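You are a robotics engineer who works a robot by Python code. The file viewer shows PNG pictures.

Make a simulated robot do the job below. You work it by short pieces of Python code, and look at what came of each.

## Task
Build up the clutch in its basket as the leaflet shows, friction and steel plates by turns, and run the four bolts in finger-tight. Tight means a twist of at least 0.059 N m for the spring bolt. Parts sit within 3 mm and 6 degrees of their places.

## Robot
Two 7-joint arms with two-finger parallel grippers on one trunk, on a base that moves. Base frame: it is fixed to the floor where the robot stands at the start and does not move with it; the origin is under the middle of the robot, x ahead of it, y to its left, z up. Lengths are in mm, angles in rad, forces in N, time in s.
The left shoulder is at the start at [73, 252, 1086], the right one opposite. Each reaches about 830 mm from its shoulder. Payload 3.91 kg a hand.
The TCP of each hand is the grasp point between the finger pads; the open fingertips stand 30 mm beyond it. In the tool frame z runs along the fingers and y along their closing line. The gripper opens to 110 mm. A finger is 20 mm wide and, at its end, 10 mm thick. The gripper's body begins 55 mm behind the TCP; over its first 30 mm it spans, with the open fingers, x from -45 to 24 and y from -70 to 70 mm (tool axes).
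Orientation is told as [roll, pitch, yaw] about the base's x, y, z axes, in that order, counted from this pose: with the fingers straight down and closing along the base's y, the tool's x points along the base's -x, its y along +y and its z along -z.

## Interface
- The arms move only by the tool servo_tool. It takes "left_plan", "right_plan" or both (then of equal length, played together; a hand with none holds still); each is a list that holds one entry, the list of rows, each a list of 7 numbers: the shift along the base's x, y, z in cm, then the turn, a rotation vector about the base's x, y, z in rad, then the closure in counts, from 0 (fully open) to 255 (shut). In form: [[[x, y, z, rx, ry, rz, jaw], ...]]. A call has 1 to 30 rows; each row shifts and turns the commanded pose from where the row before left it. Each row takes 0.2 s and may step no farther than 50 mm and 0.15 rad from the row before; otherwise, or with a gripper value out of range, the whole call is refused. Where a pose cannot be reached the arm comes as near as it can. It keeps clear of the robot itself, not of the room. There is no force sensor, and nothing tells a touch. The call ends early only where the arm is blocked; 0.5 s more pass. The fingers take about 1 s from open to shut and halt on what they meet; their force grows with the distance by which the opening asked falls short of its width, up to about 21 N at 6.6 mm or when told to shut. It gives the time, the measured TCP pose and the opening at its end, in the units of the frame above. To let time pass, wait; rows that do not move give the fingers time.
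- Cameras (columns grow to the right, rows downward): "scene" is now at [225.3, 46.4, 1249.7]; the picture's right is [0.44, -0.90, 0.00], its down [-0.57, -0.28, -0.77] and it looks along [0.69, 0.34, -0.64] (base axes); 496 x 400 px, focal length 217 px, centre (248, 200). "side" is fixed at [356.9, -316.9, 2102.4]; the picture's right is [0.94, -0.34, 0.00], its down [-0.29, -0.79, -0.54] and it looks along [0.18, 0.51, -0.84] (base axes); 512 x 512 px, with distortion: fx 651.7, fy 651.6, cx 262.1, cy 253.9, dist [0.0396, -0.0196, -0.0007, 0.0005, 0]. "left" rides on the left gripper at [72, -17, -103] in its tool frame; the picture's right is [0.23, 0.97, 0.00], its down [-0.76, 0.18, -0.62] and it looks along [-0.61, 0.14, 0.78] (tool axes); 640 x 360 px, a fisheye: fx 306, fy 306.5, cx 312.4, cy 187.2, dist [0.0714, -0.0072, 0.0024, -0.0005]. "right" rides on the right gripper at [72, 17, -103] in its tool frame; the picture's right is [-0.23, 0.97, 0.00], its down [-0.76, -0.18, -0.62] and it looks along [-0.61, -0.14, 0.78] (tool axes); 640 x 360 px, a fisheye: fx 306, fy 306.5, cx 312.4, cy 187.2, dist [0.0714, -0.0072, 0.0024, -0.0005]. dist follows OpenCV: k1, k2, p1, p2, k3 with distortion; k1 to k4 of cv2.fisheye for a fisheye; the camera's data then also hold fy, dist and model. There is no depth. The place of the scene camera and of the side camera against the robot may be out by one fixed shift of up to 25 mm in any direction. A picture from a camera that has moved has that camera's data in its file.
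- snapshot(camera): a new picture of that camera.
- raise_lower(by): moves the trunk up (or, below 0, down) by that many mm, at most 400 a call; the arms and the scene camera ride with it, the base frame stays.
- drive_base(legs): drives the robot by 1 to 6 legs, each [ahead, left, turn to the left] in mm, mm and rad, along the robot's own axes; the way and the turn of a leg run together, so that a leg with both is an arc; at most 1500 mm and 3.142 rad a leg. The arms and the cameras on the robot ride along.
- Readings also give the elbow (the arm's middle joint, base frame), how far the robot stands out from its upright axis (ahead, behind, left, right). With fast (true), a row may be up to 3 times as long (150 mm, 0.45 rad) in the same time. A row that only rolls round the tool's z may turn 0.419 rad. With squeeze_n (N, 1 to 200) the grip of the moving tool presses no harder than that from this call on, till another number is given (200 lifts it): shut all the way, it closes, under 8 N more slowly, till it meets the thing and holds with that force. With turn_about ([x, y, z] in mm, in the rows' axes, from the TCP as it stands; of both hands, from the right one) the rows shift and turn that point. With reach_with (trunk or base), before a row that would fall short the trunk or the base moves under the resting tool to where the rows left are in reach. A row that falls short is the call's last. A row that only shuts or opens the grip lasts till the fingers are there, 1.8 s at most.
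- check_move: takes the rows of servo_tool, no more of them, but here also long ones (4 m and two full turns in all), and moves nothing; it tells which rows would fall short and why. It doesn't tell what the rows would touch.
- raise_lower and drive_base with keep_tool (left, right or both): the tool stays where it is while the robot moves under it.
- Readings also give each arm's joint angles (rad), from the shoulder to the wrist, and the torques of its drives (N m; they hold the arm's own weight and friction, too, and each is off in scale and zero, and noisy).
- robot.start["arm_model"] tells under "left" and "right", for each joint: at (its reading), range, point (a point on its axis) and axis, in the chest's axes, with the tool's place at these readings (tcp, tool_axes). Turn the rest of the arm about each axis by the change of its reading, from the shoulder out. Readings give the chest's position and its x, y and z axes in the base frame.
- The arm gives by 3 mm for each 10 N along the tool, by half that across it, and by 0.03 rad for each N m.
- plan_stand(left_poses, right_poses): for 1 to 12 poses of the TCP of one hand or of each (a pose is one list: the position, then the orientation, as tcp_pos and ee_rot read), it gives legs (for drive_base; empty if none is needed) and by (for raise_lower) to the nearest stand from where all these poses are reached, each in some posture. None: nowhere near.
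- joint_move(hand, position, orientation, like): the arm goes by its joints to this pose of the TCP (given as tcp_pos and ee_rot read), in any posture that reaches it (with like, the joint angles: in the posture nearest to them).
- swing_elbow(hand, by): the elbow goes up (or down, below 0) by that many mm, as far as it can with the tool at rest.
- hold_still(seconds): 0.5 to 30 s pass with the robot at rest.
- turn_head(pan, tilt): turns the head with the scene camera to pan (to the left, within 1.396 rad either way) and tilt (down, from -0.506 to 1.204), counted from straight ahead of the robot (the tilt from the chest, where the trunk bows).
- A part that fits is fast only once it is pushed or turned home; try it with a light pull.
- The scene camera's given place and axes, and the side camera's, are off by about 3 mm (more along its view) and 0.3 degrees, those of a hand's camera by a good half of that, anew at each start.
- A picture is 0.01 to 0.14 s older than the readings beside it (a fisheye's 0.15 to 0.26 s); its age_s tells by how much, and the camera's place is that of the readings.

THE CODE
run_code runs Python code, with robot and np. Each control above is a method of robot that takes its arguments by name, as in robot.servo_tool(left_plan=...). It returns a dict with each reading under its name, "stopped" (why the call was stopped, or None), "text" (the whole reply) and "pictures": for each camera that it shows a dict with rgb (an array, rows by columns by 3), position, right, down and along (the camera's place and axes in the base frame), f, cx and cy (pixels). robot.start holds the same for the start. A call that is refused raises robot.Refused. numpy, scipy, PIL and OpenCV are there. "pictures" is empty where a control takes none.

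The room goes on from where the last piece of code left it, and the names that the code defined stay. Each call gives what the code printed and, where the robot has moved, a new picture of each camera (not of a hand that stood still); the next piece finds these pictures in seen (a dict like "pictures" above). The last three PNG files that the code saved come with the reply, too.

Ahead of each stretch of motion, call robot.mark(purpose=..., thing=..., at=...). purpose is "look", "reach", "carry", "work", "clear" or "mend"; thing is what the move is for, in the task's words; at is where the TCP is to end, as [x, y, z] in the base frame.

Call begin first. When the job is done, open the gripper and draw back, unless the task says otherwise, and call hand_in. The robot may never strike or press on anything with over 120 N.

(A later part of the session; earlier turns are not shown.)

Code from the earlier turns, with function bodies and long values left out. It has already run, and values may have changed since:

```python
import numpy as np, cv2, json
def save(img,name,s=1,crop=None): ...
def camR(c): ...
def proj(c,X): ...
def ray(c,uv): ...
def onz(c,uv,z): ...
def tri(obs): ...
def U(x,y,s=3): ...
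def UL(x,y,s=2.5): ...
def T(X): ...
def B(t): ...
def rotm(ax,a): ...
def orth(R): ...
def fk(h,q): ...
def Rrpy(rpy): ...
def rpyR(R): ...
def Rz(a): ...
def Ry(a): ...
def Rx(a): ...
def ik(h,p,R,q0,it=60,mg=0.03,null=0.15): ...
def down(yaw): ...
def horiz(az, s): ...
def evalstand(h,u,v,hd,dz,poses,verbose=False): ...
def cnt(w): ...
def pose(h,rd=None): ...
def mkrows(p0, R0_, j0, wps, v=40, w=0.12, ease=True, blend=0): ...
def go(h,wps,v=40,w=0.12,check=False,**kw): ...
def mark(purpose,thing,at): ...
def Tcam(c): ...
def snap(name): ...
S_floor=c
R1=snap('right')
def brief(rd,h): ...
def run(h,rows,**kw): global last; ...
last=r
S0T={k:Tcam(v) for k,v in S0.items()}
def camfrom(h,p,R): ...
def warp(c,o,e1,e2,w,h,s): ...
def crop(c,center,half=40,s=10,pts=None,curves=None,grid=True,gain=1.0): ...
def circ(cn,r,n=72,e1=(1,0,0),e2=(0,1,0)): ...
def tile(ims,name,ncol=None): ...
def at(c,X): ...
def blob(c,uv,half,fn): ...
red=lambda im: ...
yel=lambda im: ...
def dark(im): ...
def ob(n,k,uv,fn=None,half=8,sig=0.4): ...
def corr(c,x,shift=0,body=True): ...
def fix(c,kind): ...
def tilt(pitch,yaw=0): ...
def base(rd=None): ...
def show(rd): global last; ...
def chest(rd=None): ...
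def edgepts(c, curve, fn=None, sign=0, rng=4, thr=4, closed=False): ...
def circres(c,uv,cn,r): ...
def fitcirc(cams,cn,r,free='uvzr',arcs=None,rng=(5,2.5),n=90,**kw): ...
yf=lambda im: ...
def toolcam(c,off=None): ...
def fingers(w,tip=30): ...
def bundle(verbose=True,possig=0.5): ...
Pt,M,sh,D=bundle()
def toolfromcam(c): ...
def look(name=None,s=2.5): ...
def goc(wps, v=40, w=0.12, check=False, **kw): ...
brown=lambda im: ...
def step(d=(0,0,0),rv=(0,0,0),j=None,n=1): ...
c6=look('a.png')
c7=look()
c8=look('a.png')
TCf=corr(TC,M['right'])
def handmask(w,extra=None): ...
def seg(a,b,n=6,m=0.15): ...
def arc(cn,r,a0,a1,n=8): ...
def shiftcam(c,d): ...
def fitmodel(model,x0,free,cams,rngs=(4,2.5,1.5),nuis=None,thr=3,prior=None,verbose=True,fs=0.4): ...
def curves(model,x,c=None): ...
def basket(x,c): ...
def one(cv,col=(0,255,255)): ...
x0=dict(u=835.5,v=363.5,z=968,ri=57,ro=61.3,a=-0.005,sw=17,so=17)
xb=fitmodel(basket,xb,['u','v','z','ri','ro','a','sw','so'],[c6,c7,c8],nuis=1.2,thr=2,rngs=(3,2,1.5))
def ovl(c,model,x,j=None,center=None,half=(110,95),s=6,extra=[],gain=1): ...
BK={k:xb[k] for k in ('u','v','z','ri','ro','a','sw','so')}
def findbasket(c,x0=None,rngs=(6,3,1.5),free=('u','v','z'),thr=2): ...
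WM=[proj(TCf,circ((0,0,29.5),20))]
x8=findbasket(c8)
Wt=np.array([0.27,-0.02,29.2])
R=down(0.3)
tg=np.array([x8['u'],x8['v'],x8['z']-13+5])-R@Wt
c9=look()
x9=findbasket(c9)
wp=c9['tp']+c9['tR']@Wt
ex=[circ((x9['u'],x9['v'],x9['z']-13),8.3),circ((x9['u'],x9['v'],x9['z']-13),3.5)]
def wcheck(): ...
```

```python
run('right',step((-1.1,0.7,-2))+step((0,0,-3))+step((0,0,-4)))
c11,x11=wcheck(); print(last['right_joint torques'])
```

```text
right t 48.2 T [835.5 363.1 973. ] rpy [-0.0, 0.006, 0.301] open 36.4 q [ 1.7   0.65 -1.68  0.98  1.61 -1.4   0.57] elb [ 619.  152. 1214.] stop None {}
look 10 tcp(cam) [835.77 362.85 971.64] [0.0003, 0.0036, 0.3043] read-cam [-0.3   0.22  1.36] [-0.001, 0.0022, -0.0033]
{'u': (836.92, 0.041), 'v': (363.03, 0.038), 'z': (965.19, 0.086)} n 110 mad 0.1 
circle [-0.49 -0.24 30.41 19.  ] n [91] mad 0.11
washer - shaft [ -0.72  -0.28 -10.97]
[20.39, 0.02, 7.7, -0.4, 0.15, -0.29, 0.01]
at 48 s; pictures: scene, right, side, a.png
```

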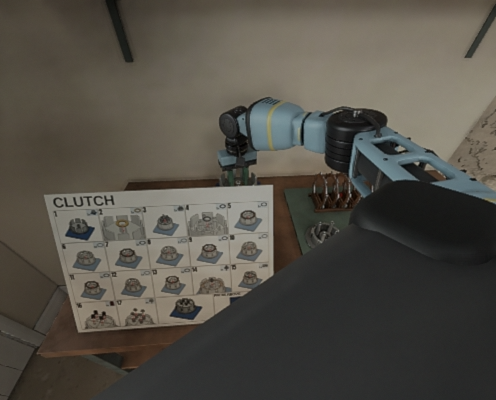

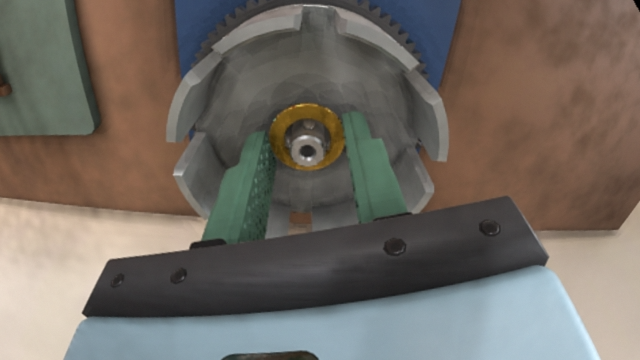

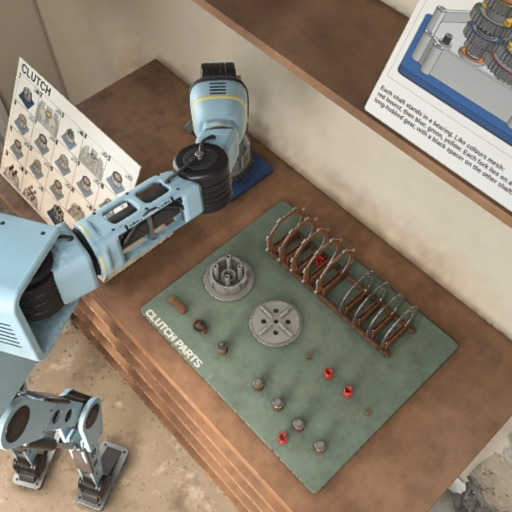

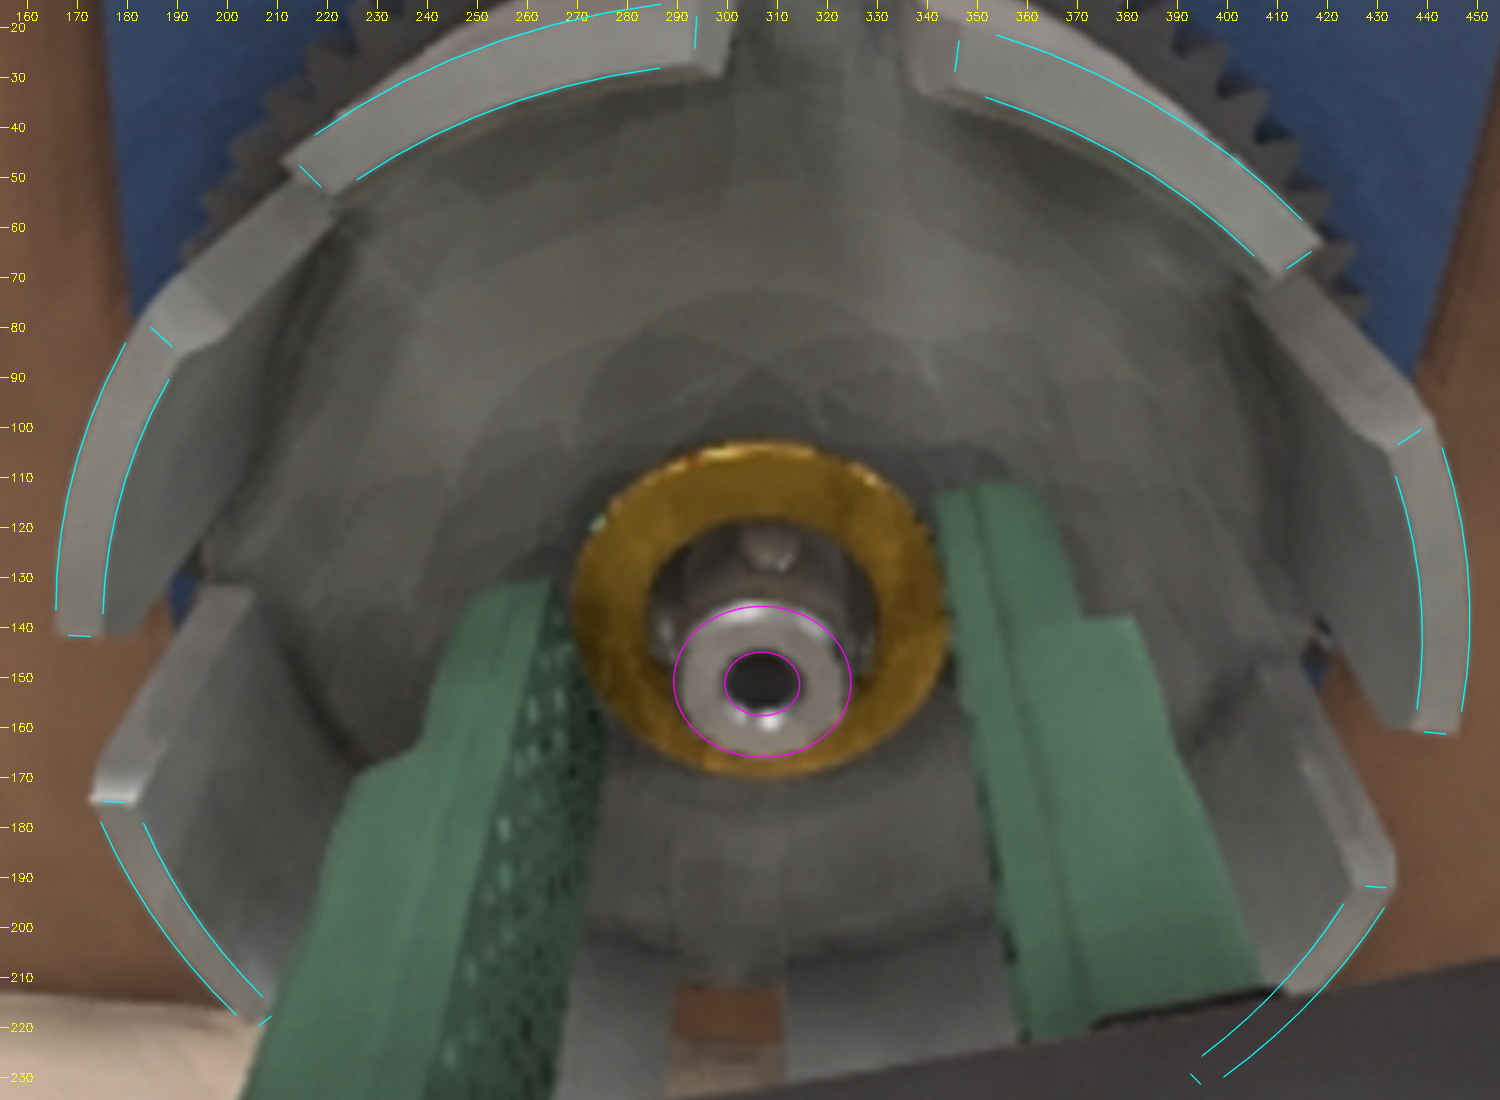

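```python
run('right',step((0.4,0.2,-13.5),n=2)+step())
mark('clear','brass washer',(835,363,1030))
run('right',step(j=cnt(50)))
c12=look(); c12['mask']=handmask(50); x12=findbasket(c12)
w=fitcirc([c12],(x12['u'],x12['v'],x12['z']-38),19,free='uvz',fn=yf,sign=-1); print(w[:3]-[x12['u'],x12['v'],x12['z']],'tips',c12['tp'][2]-30-x12['z'])
tile([ovl(c12,basket,x12,extra=[circ(w[:3],19)],half=(160,110),s=5,center=(305,125))],'a.png')
# hub, from the earlier views
l0=fix(S0T['left'],'left'); r0=fix(S0T['right'],'right'); R1f=fix(R1,'right'); d0=fix(S0T['side'],'side'); s1=fix(S_floor,'scene')
H=(628,115,915)
tile([crop(cc,at(cc,H),hf,s) for cc,hf,s in ((l0,45,7),(r0,45,7),(R1f,45,7),(c6,63,5),(d0,35,9),(s1,35,9))],'b.png',3)
```

```text
right t 49.0 T [835.7 363.6 962.7] rpy [-0.0, 0.005, 0.303] open 36.4 q [ 1.68  0.63 -1.68  0.96  1.6  -1.39  0.56] elb [ 618.  155. 1207.] stop None {}
right t 49.6 T [836.1 366.6 961.8] rpy [0.0, 0.001, 0.299] open 49.3 q [ 1.68  0.63 -1.68  0.96  1.6  -1.38  0.56] elb [ 617.  156. 1210.] stop None {}
look 11 tcp(cam) [835.   366.45 962.4 ] [0.0029, 0.0007, 0.3011] read-cam [ 1.13  0.14 -0.6 ] [-0.0029, -0.0006, -0.0021]
{'u': (835.73, 0.037), 'v': (363.05, 0.036), 'z': (968.05, 0.077)} n 103 mad 0.1 
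circle [835.82 363.13 931.58  19.  ] n [74] mad 0.27
[  0.08   0.09 -36.46] tips -35.64556021845317
at 50 s; pictures: scene, right, side, a.png, b.png
```

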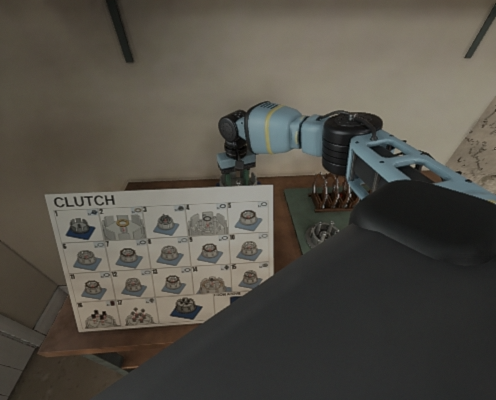

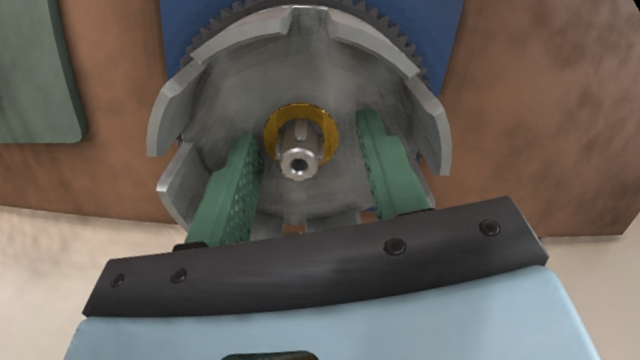

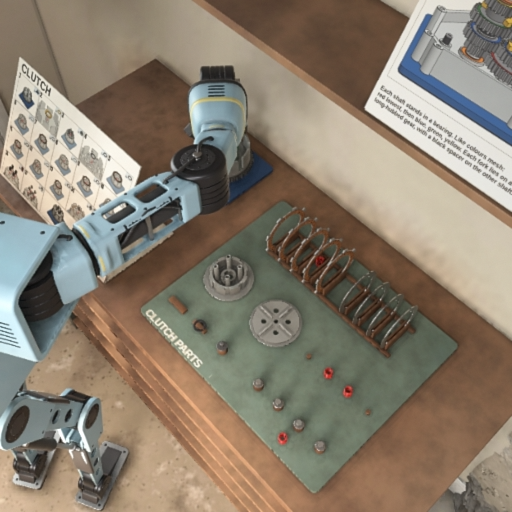

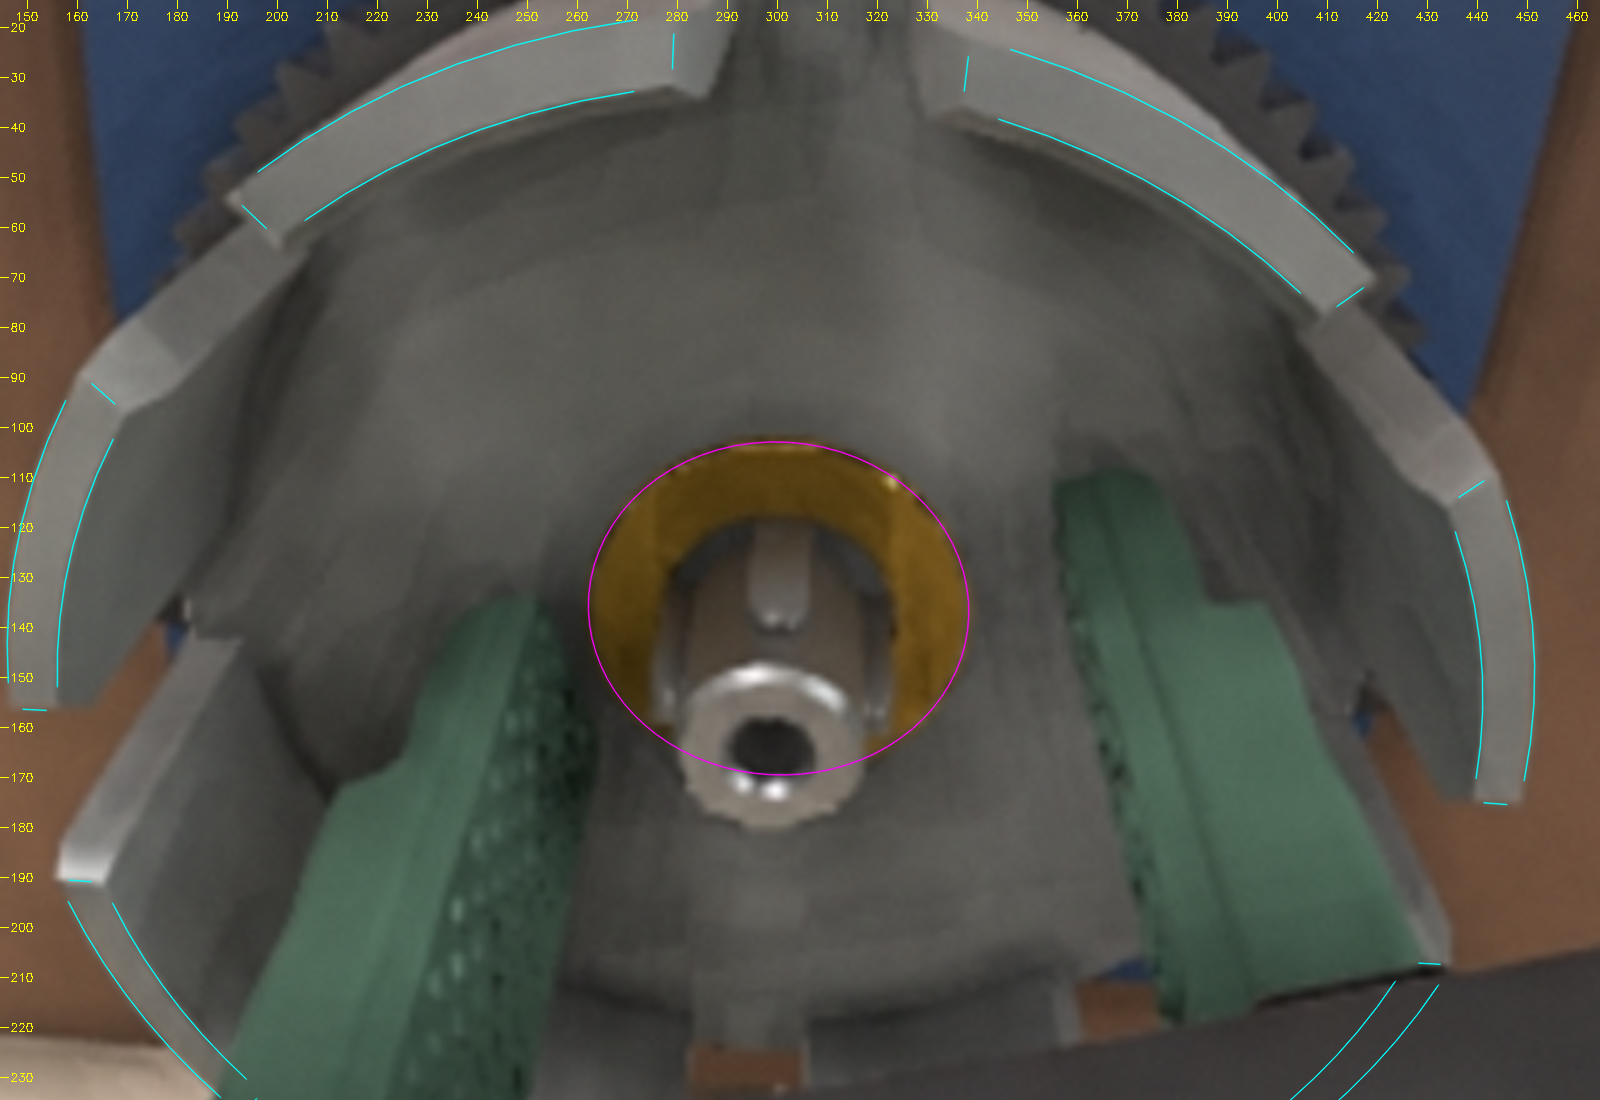

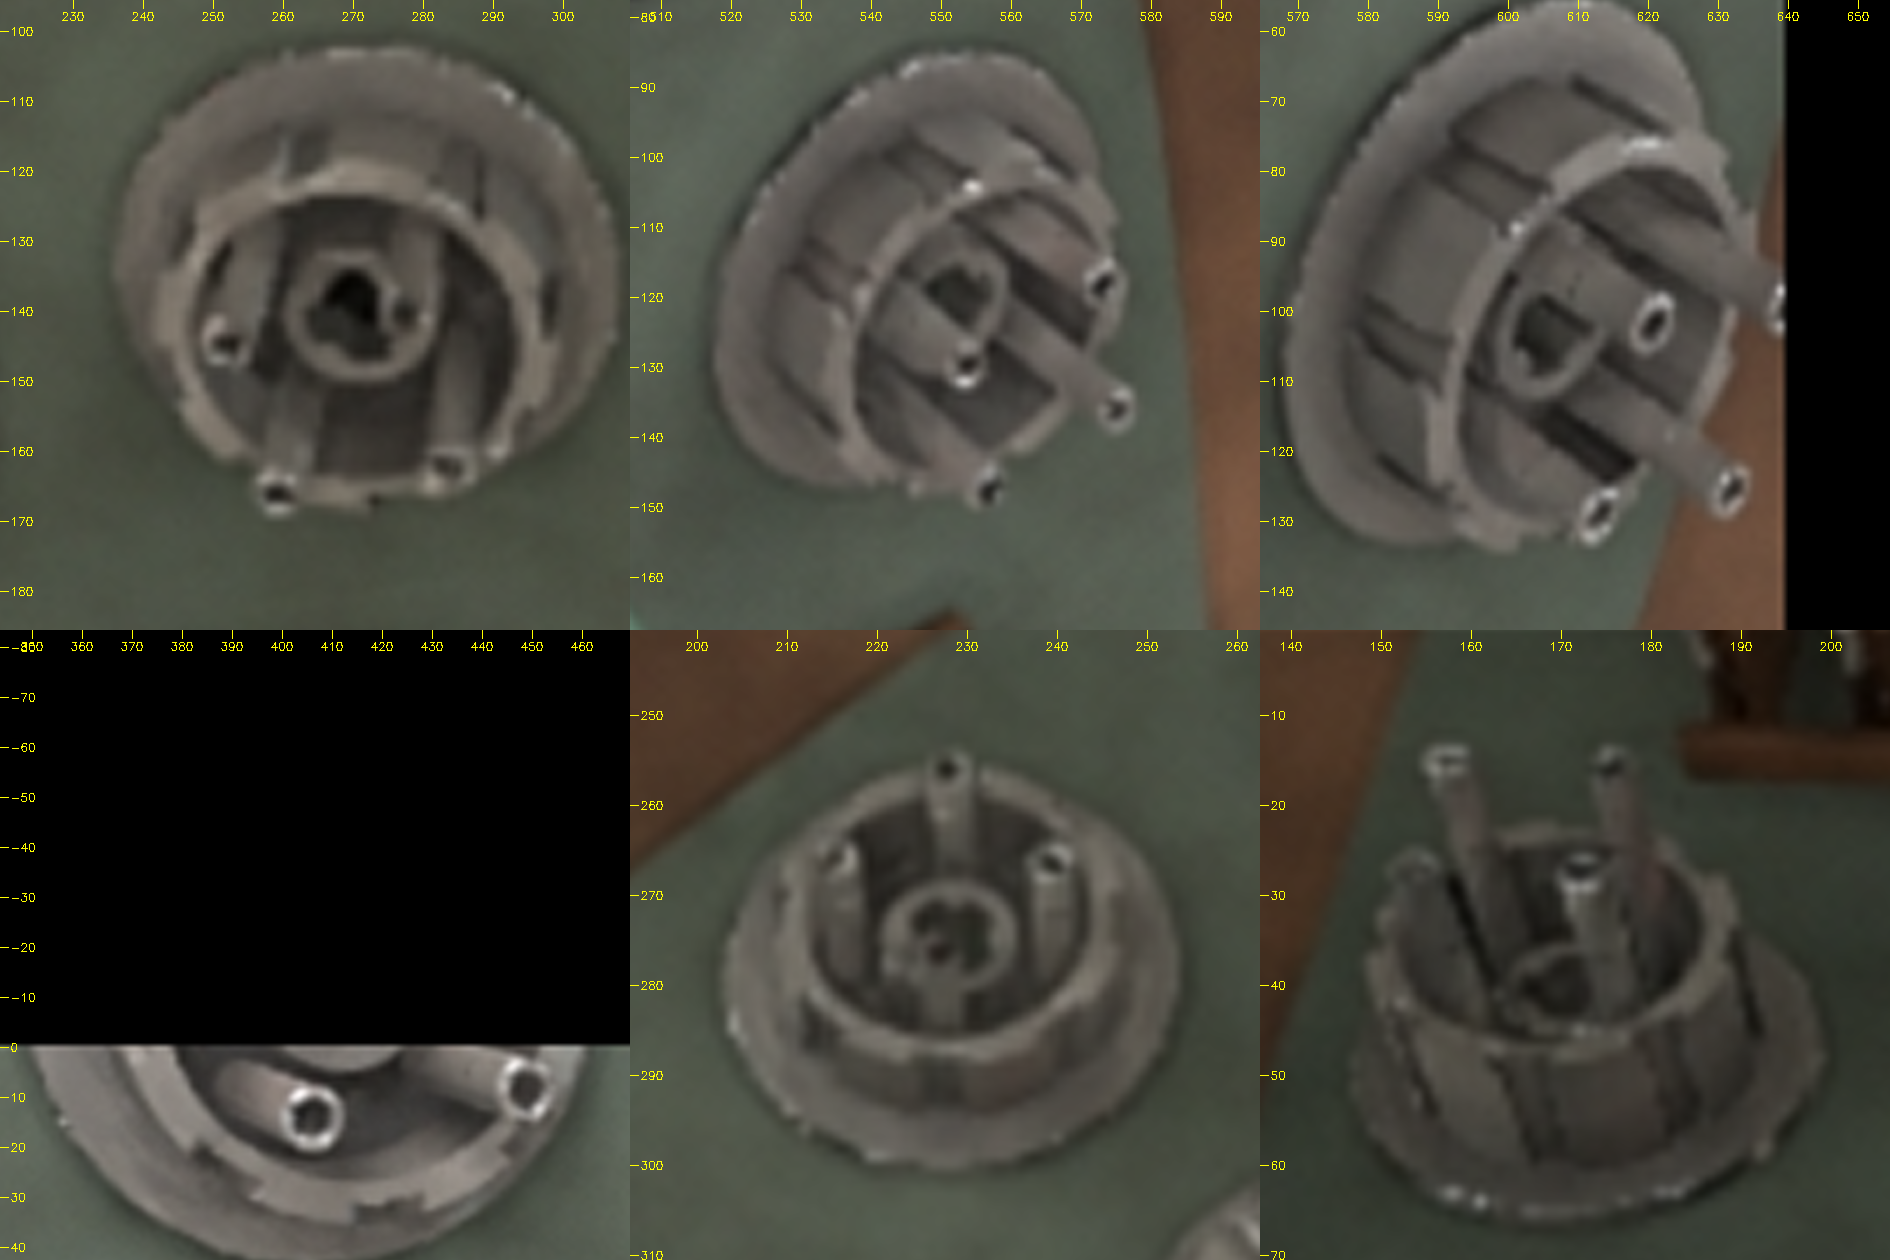

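```python
posts=[tri([(l0,(251.5,144.7)),(d0,(227,276)),(r0,(553.5,129.3)),(R1f,(620.8,101.5))]),
tri([(l0,(277.3,140.3)),(d0,(215,266)),(r0,(573,118))]),
tri([(l0,(283.5,162.3)),(d0,(227.7,256)),(r0,(575,136)),(R1f,(632,125.5)),(c6,(448.5,8.5))]),
tri([(l0,(259.3,166)),(d0,(239.5,266.5)),(r0,(557,147.5)),(R1f,(613.3,128.5)),(c6,(406,14))])]
for p_ in posts: print(p_)
Hc=np.mean([p_[0] for p_ in posts],0); print(Hc,[round(float(np.arctan2(*(p_[0]-Hc)[1::-1])),3) for p_ in posts])
mark('reach','hub',(Hc[0],Hc[1],940))
p=c12['tp']
goc([((835.5,363,1015),down(0.3),None,25),((815,325,1040),down(0.25),cnt(60)),((705,175,1030),down(0.1),cnt(90)),((Hc[0],Hc[1],1000),down(0),cnt(94))])
c13=look('a.png')
save(crop(c13,at(c13,(Hc[0],Hc[1],920)),(110,90),7),'b.png')
```

```text
(array([615.72, 103.33, 940.69]), [array([0.1, 0. ]), array([-0.4,  0.7]), array([0.5, 0. ]), array([-0.3,  1.2])])
(array([615.65, 138.79, 940.82]), [array([-0.1, -0. ]), array([0.2, 0. ]), array([ 0.3, -0.3])])
(array([651.24, 138.98, 940.3 ]), [array([ 0. , -0.2]), array([0.2, 0.2]), array([ 0.5, -0.2]), array([-0.6,  1.1]), array([ 0.3, -1.4])])
(array([651.27, 103.7 , 940.47]), [array([-0.1,  0. ]), array([-0.3,  0.1]), array([ 0.1, -0.5]), array([-0.7,  1.7]), array([ 0. , -1.1])])
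[633.47 121.2  940.57] [-2.353, 2.363, 0.786, -0.777]
right t 52.4 T [636.5 116.1 997.2] rpy [0.002, -0.003, -0.007] open 93.4 q [ 1.74  1.67 -1.7   2.15  1.47 -1.42  1.03] elb [ 452. -128. 1237.] stop None {}
look 12 tcp(cam) [636.63 116.81 996.81] [0.0026, -0.0035, -0.0045] read-cam [-0.1  -0.72  0.39] [-0.0006, 0.0005, -0.0025]
at 52 s; pictures: scene, right, side, a.png, b.png
```

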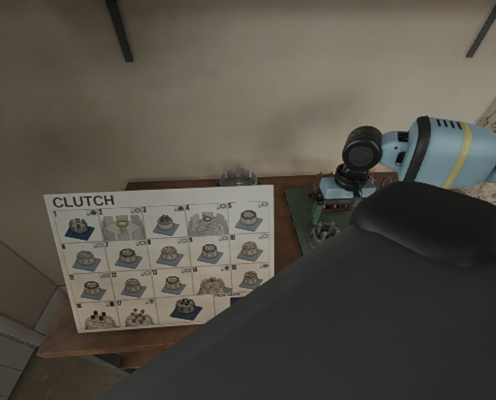

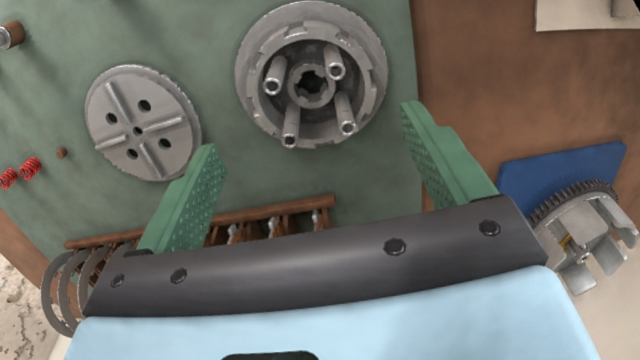

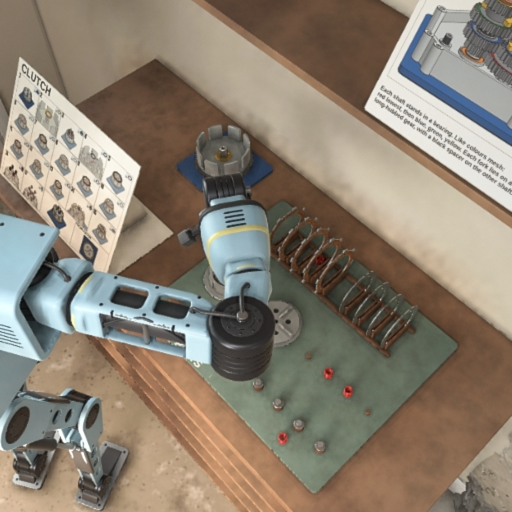

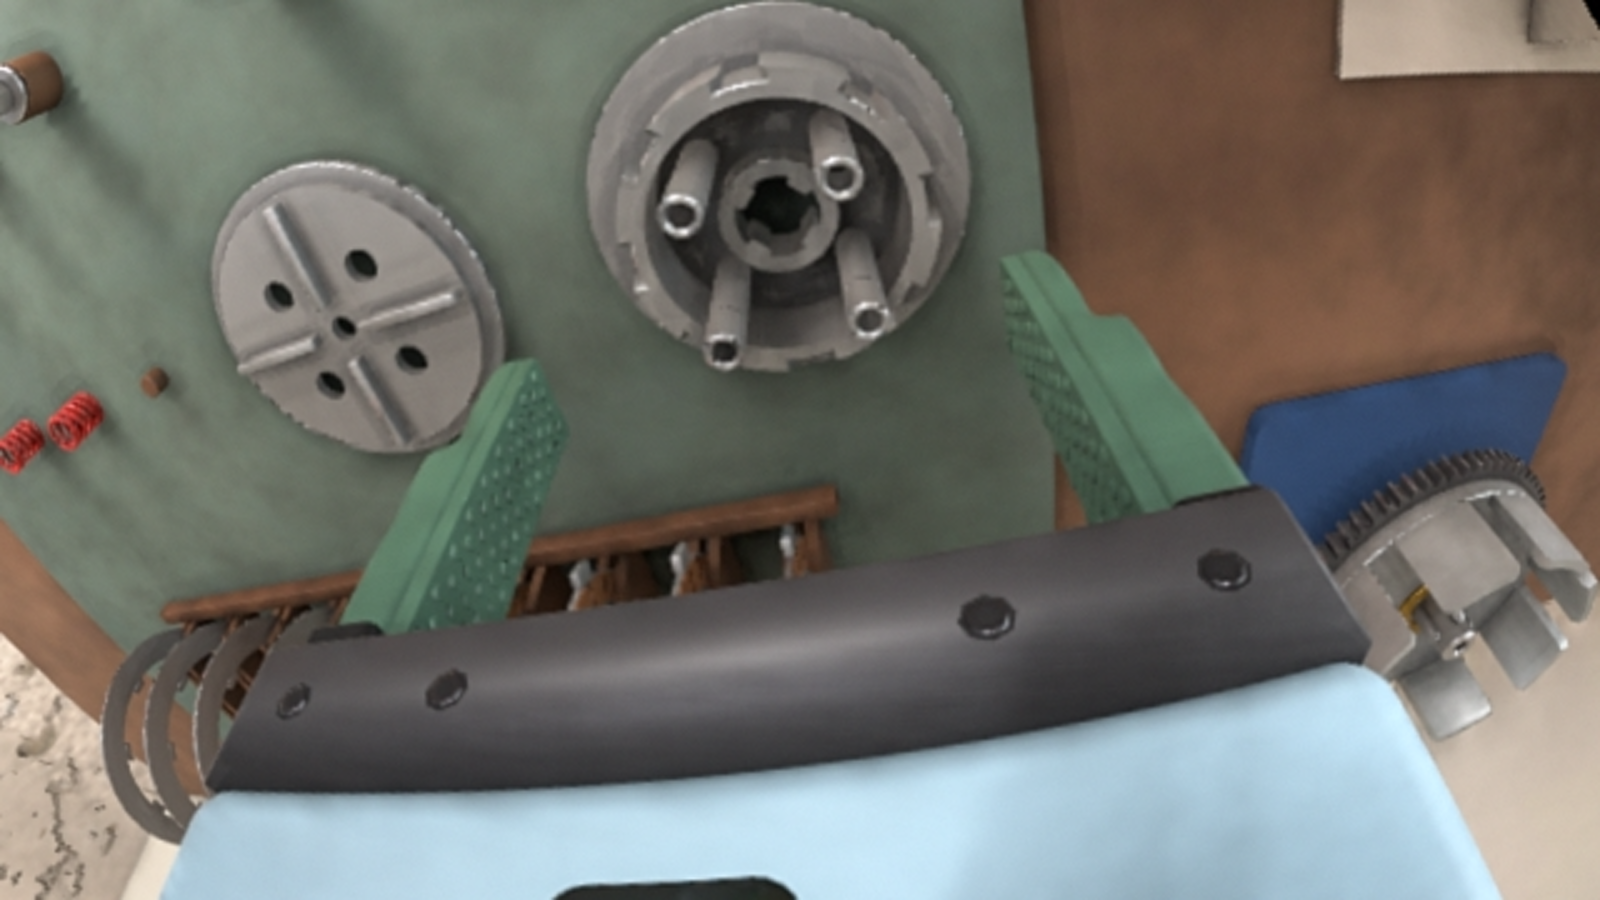

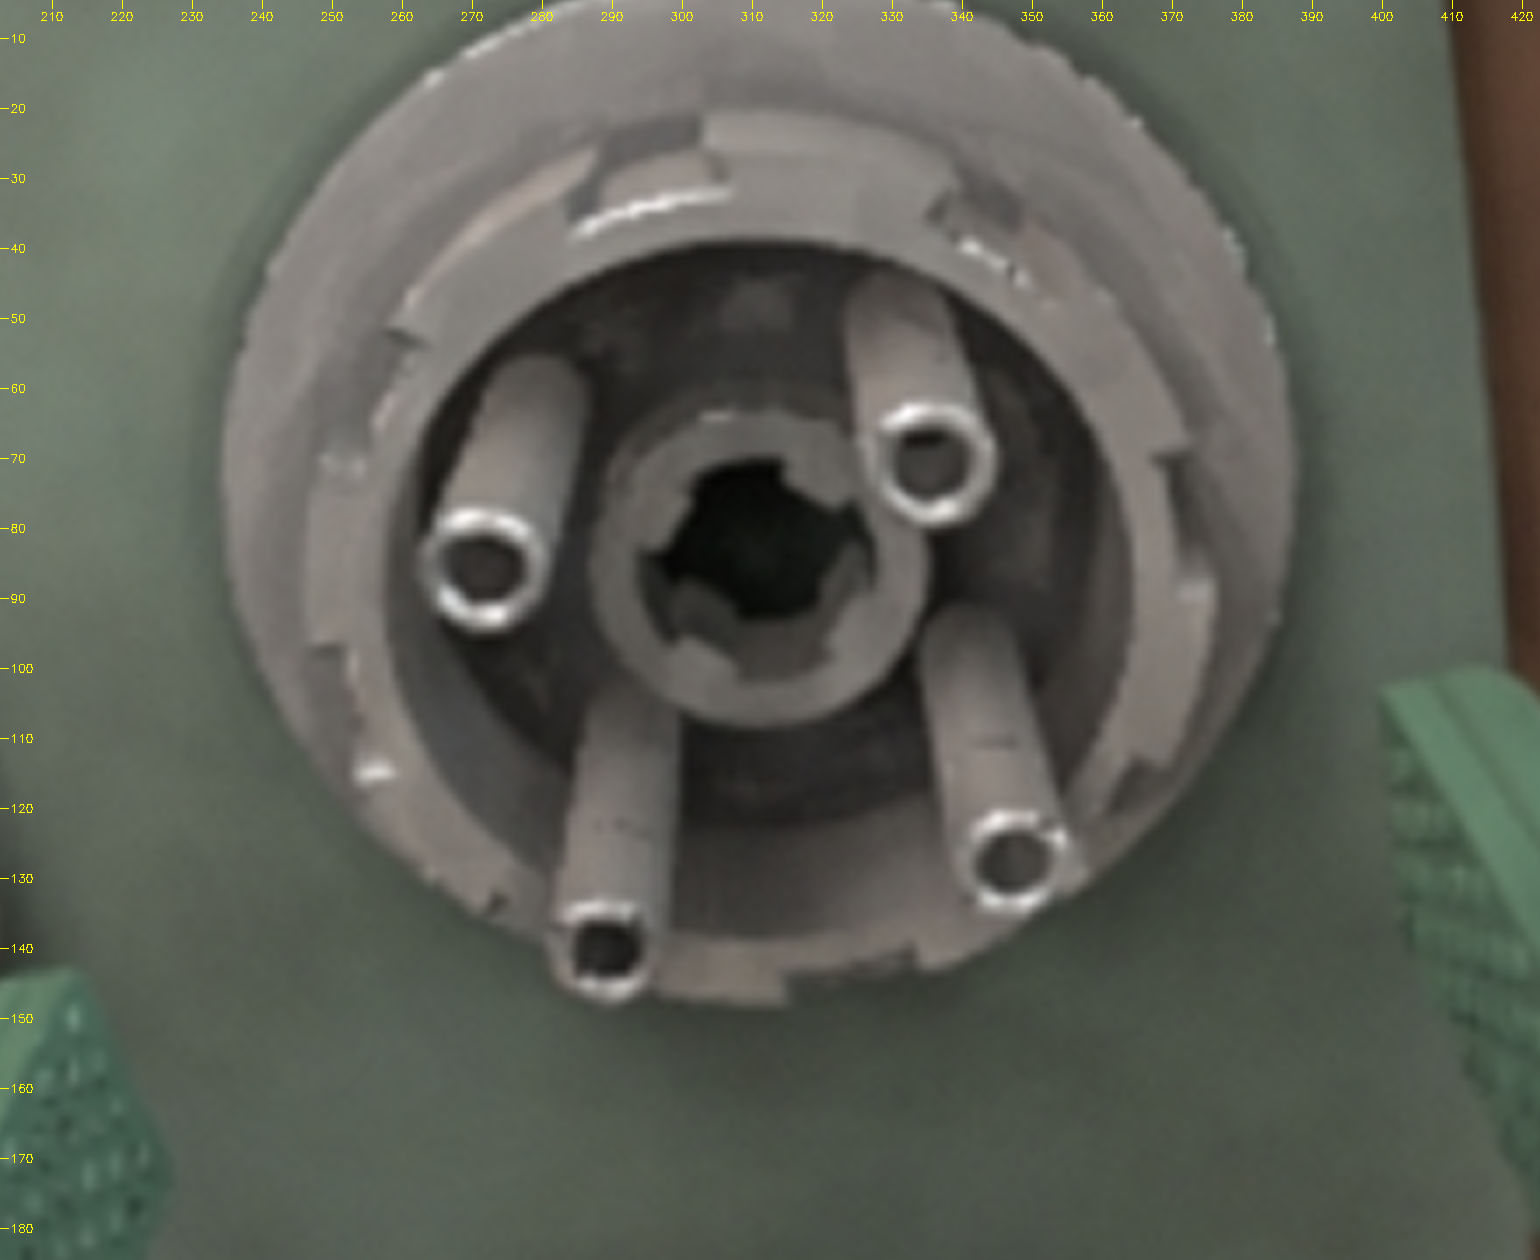

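```python
def hub(x,c):
    cn=np.array([x['u'],x['v'],x['z']]); out=[]   # z: top of the posts
    Rt=Ry(x.get('ty',0))@Rx(x.get('tx',0))
    def P_(a): return cn+(a@Rt.T)
    for k in range(4):
        a=x['a']+np.pi/4+k*np.pi/2; pc=x['rp']*np.array([np.cos(a),np.sin(a),0])
        out.append(P_(circ(pc+[0,0,-0.5],x['pi'],14)))
    zd=-x['hd']
    out.append(P_(circ((0,0,zd),x['di'],90)))
    out.append(P_(circ((0,0,-x['hb']),x['rb'],40)))
    out.append(P_(circ((0,0,-x['hf']),x['rf'],90)))
    for k in range(8):
        a=x['a']+k*np.pi/4
        out.append(P_(arc((0,0,zd),x['do'],a+0.22,a+np.pi/4-0.22,5)))
    return out
xh=dict(u=Hc[0],v=Hc[1],z=940.5,a=0.003,rp=25,pi=3.2,hd=22,di=33.5,hb=37,rb=16,hf=51,rf=55,do=40)
c13['mask']=handmask(93.4)
print(onz(c13,[(271.7,86),(335.5,70),(289.3,140),(347,127.7)],940.5))
tile([ovl(c13,hub,xh,s=7,half=(100,85)),],'a.png'); tile([ovl(cc,hub,xh,s=7,half=45) for cc in (l0,r0,R1f)],'b.png')
```

```text
[[614.96 102.37 940.5 ]
 [614.45 137.6  940.5 ]
 [649.89 102.38 940.5 ]
 [649.84 137.3  940.5 ]]
at 52 s; pictures: a.png, b.png
```

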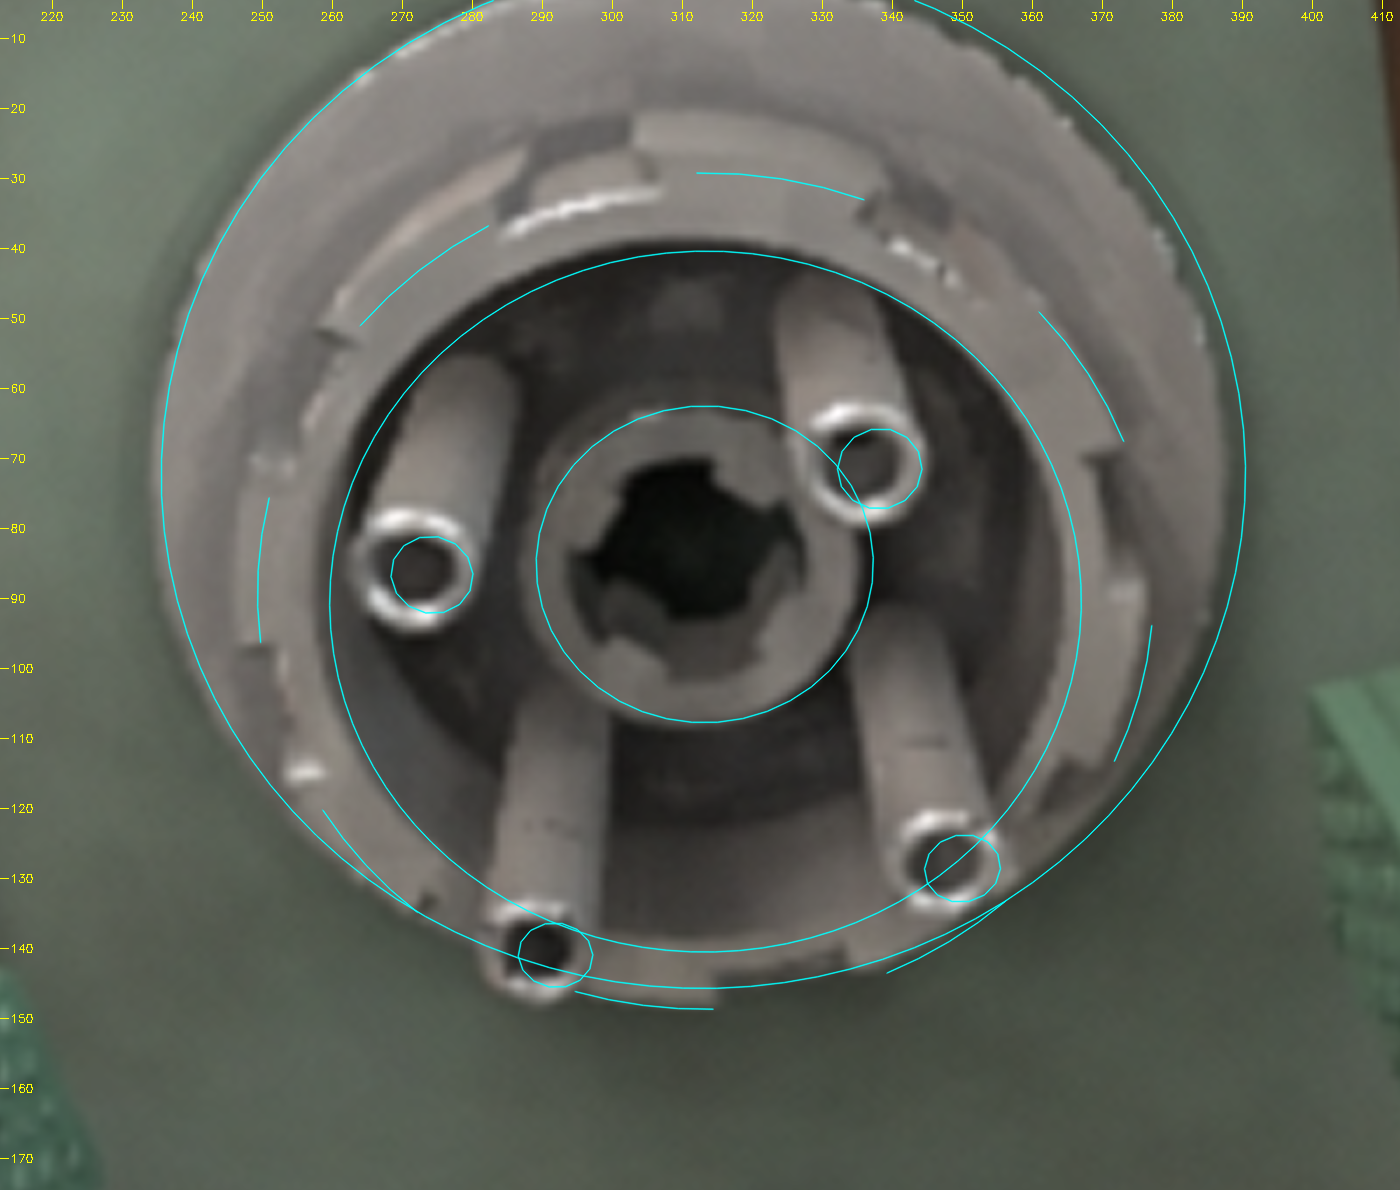

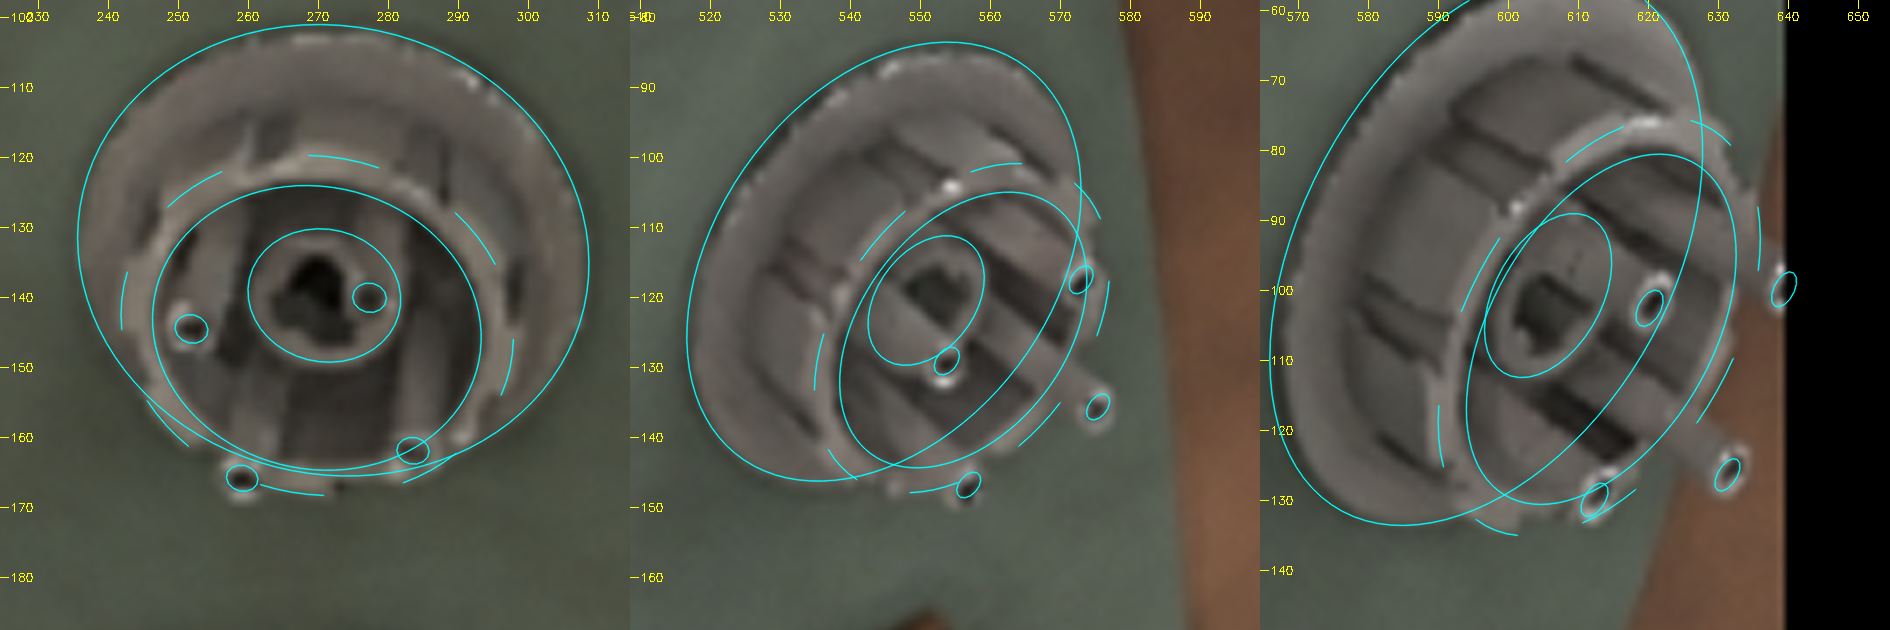

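```python
xh.update(u=632.3,v=119.9,rf=54,hb=34,rb=15.5)
xh=fitmodel(hub,xh,['u','v','z','a','pi','hd','di','hb','rb','hf','rf','do'],[c13],rngs=(3,2,1.5))
xh2=fitmodel(hub,xh,['u','v','z','a','pi','hd','di','hb','rb','hf','rf','do'],[c13,R1f,l0,r0],rngs=(2.5,1.5,1.2),nuis=1.5)
def top(c,cn,z,half=60,s=7):
    im=warp(c,(cn[0]+half,cn[1]+half,z),(0,-1,0),(-1,0,0),2*half,2*half,s)  # up = +u, left = +v
    for k in range(-half//10*10+10,half,10):
        X=int((half-k)*s); cv2.line(im,(X,0),(X,8),(255,255,0),1); cv2.putText(im,str(k),(X-10,20),0,0.38,(255,255,0),1); cv2.line(im,(0,X),(8,X),(255,255,0),1); cv2.putText(im,str(k),(10,X+4),0,0.38,(255,255,0),1)
    cv2.drawMarker(im,(half*s,half*s),(255,0,255),cv2.MARKER_CROSS,12,1)
    return im
cj=shiftcam(c13,xh2['_d'][0])
tile([ovl(c13,hub,xh2,0,s=7,half=(100,85)),],'a.png')
tile([top(cj,(xh2['u'],xh2['v']),xh2['z']-xh2['hd'],45,10),top(cj,(xh2['u'],xh2['v']),xh2['z']-xh2['hb'],20,22)],'b.png')
tile([top(c12,(x12['u'],x12['v']),x12['z']-20,20,22),top(c12,(x12['u'],x12['v']),x12['z']-36,20,22)],'c.png')
```

```text
{'u': (632.7, 0.212), 'v': (119.84, 0.061), 'z': (940.0, 0.49), 'a': (-0.002, 0.003), 'pi': (3.059, 0.055), 'hd': (23.54, 0.25), 'di': (33.73, 0.115), 'hb': (34.15, 0.378), 'rb': (15.75, 0.1), 'hf': (48.42, 0.39), 'rf': (53.94, 0.187), 'do': (40.99, 0.153)} n 299 mad 0.12 
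{'u': (633.48, 0.964), 'v': (121.15, 0.875), 'z': (940.55, 1.085), 'a': (-0.002, 0.004), 'pi': (2.588, 0.07), 'hd': (24.71, 0.165), 'di': (33.83, 0.097), 'hb': (35.31, 0.228), 'rb': (15.82, 0.08), 'hf': (49.29, 0.233), 'rf': (54.04, 0.149), 'do': (41.2, 0.126)} n 1135 mad 0.16 [[0.4, 1.3, 0.0], [0.0, -1.2, 0.7], [0.1, -0.2, -0.3], [-0.5, 0.2, -0.4]]
at 52 s; pictures: a.png, b.png, c.png
```

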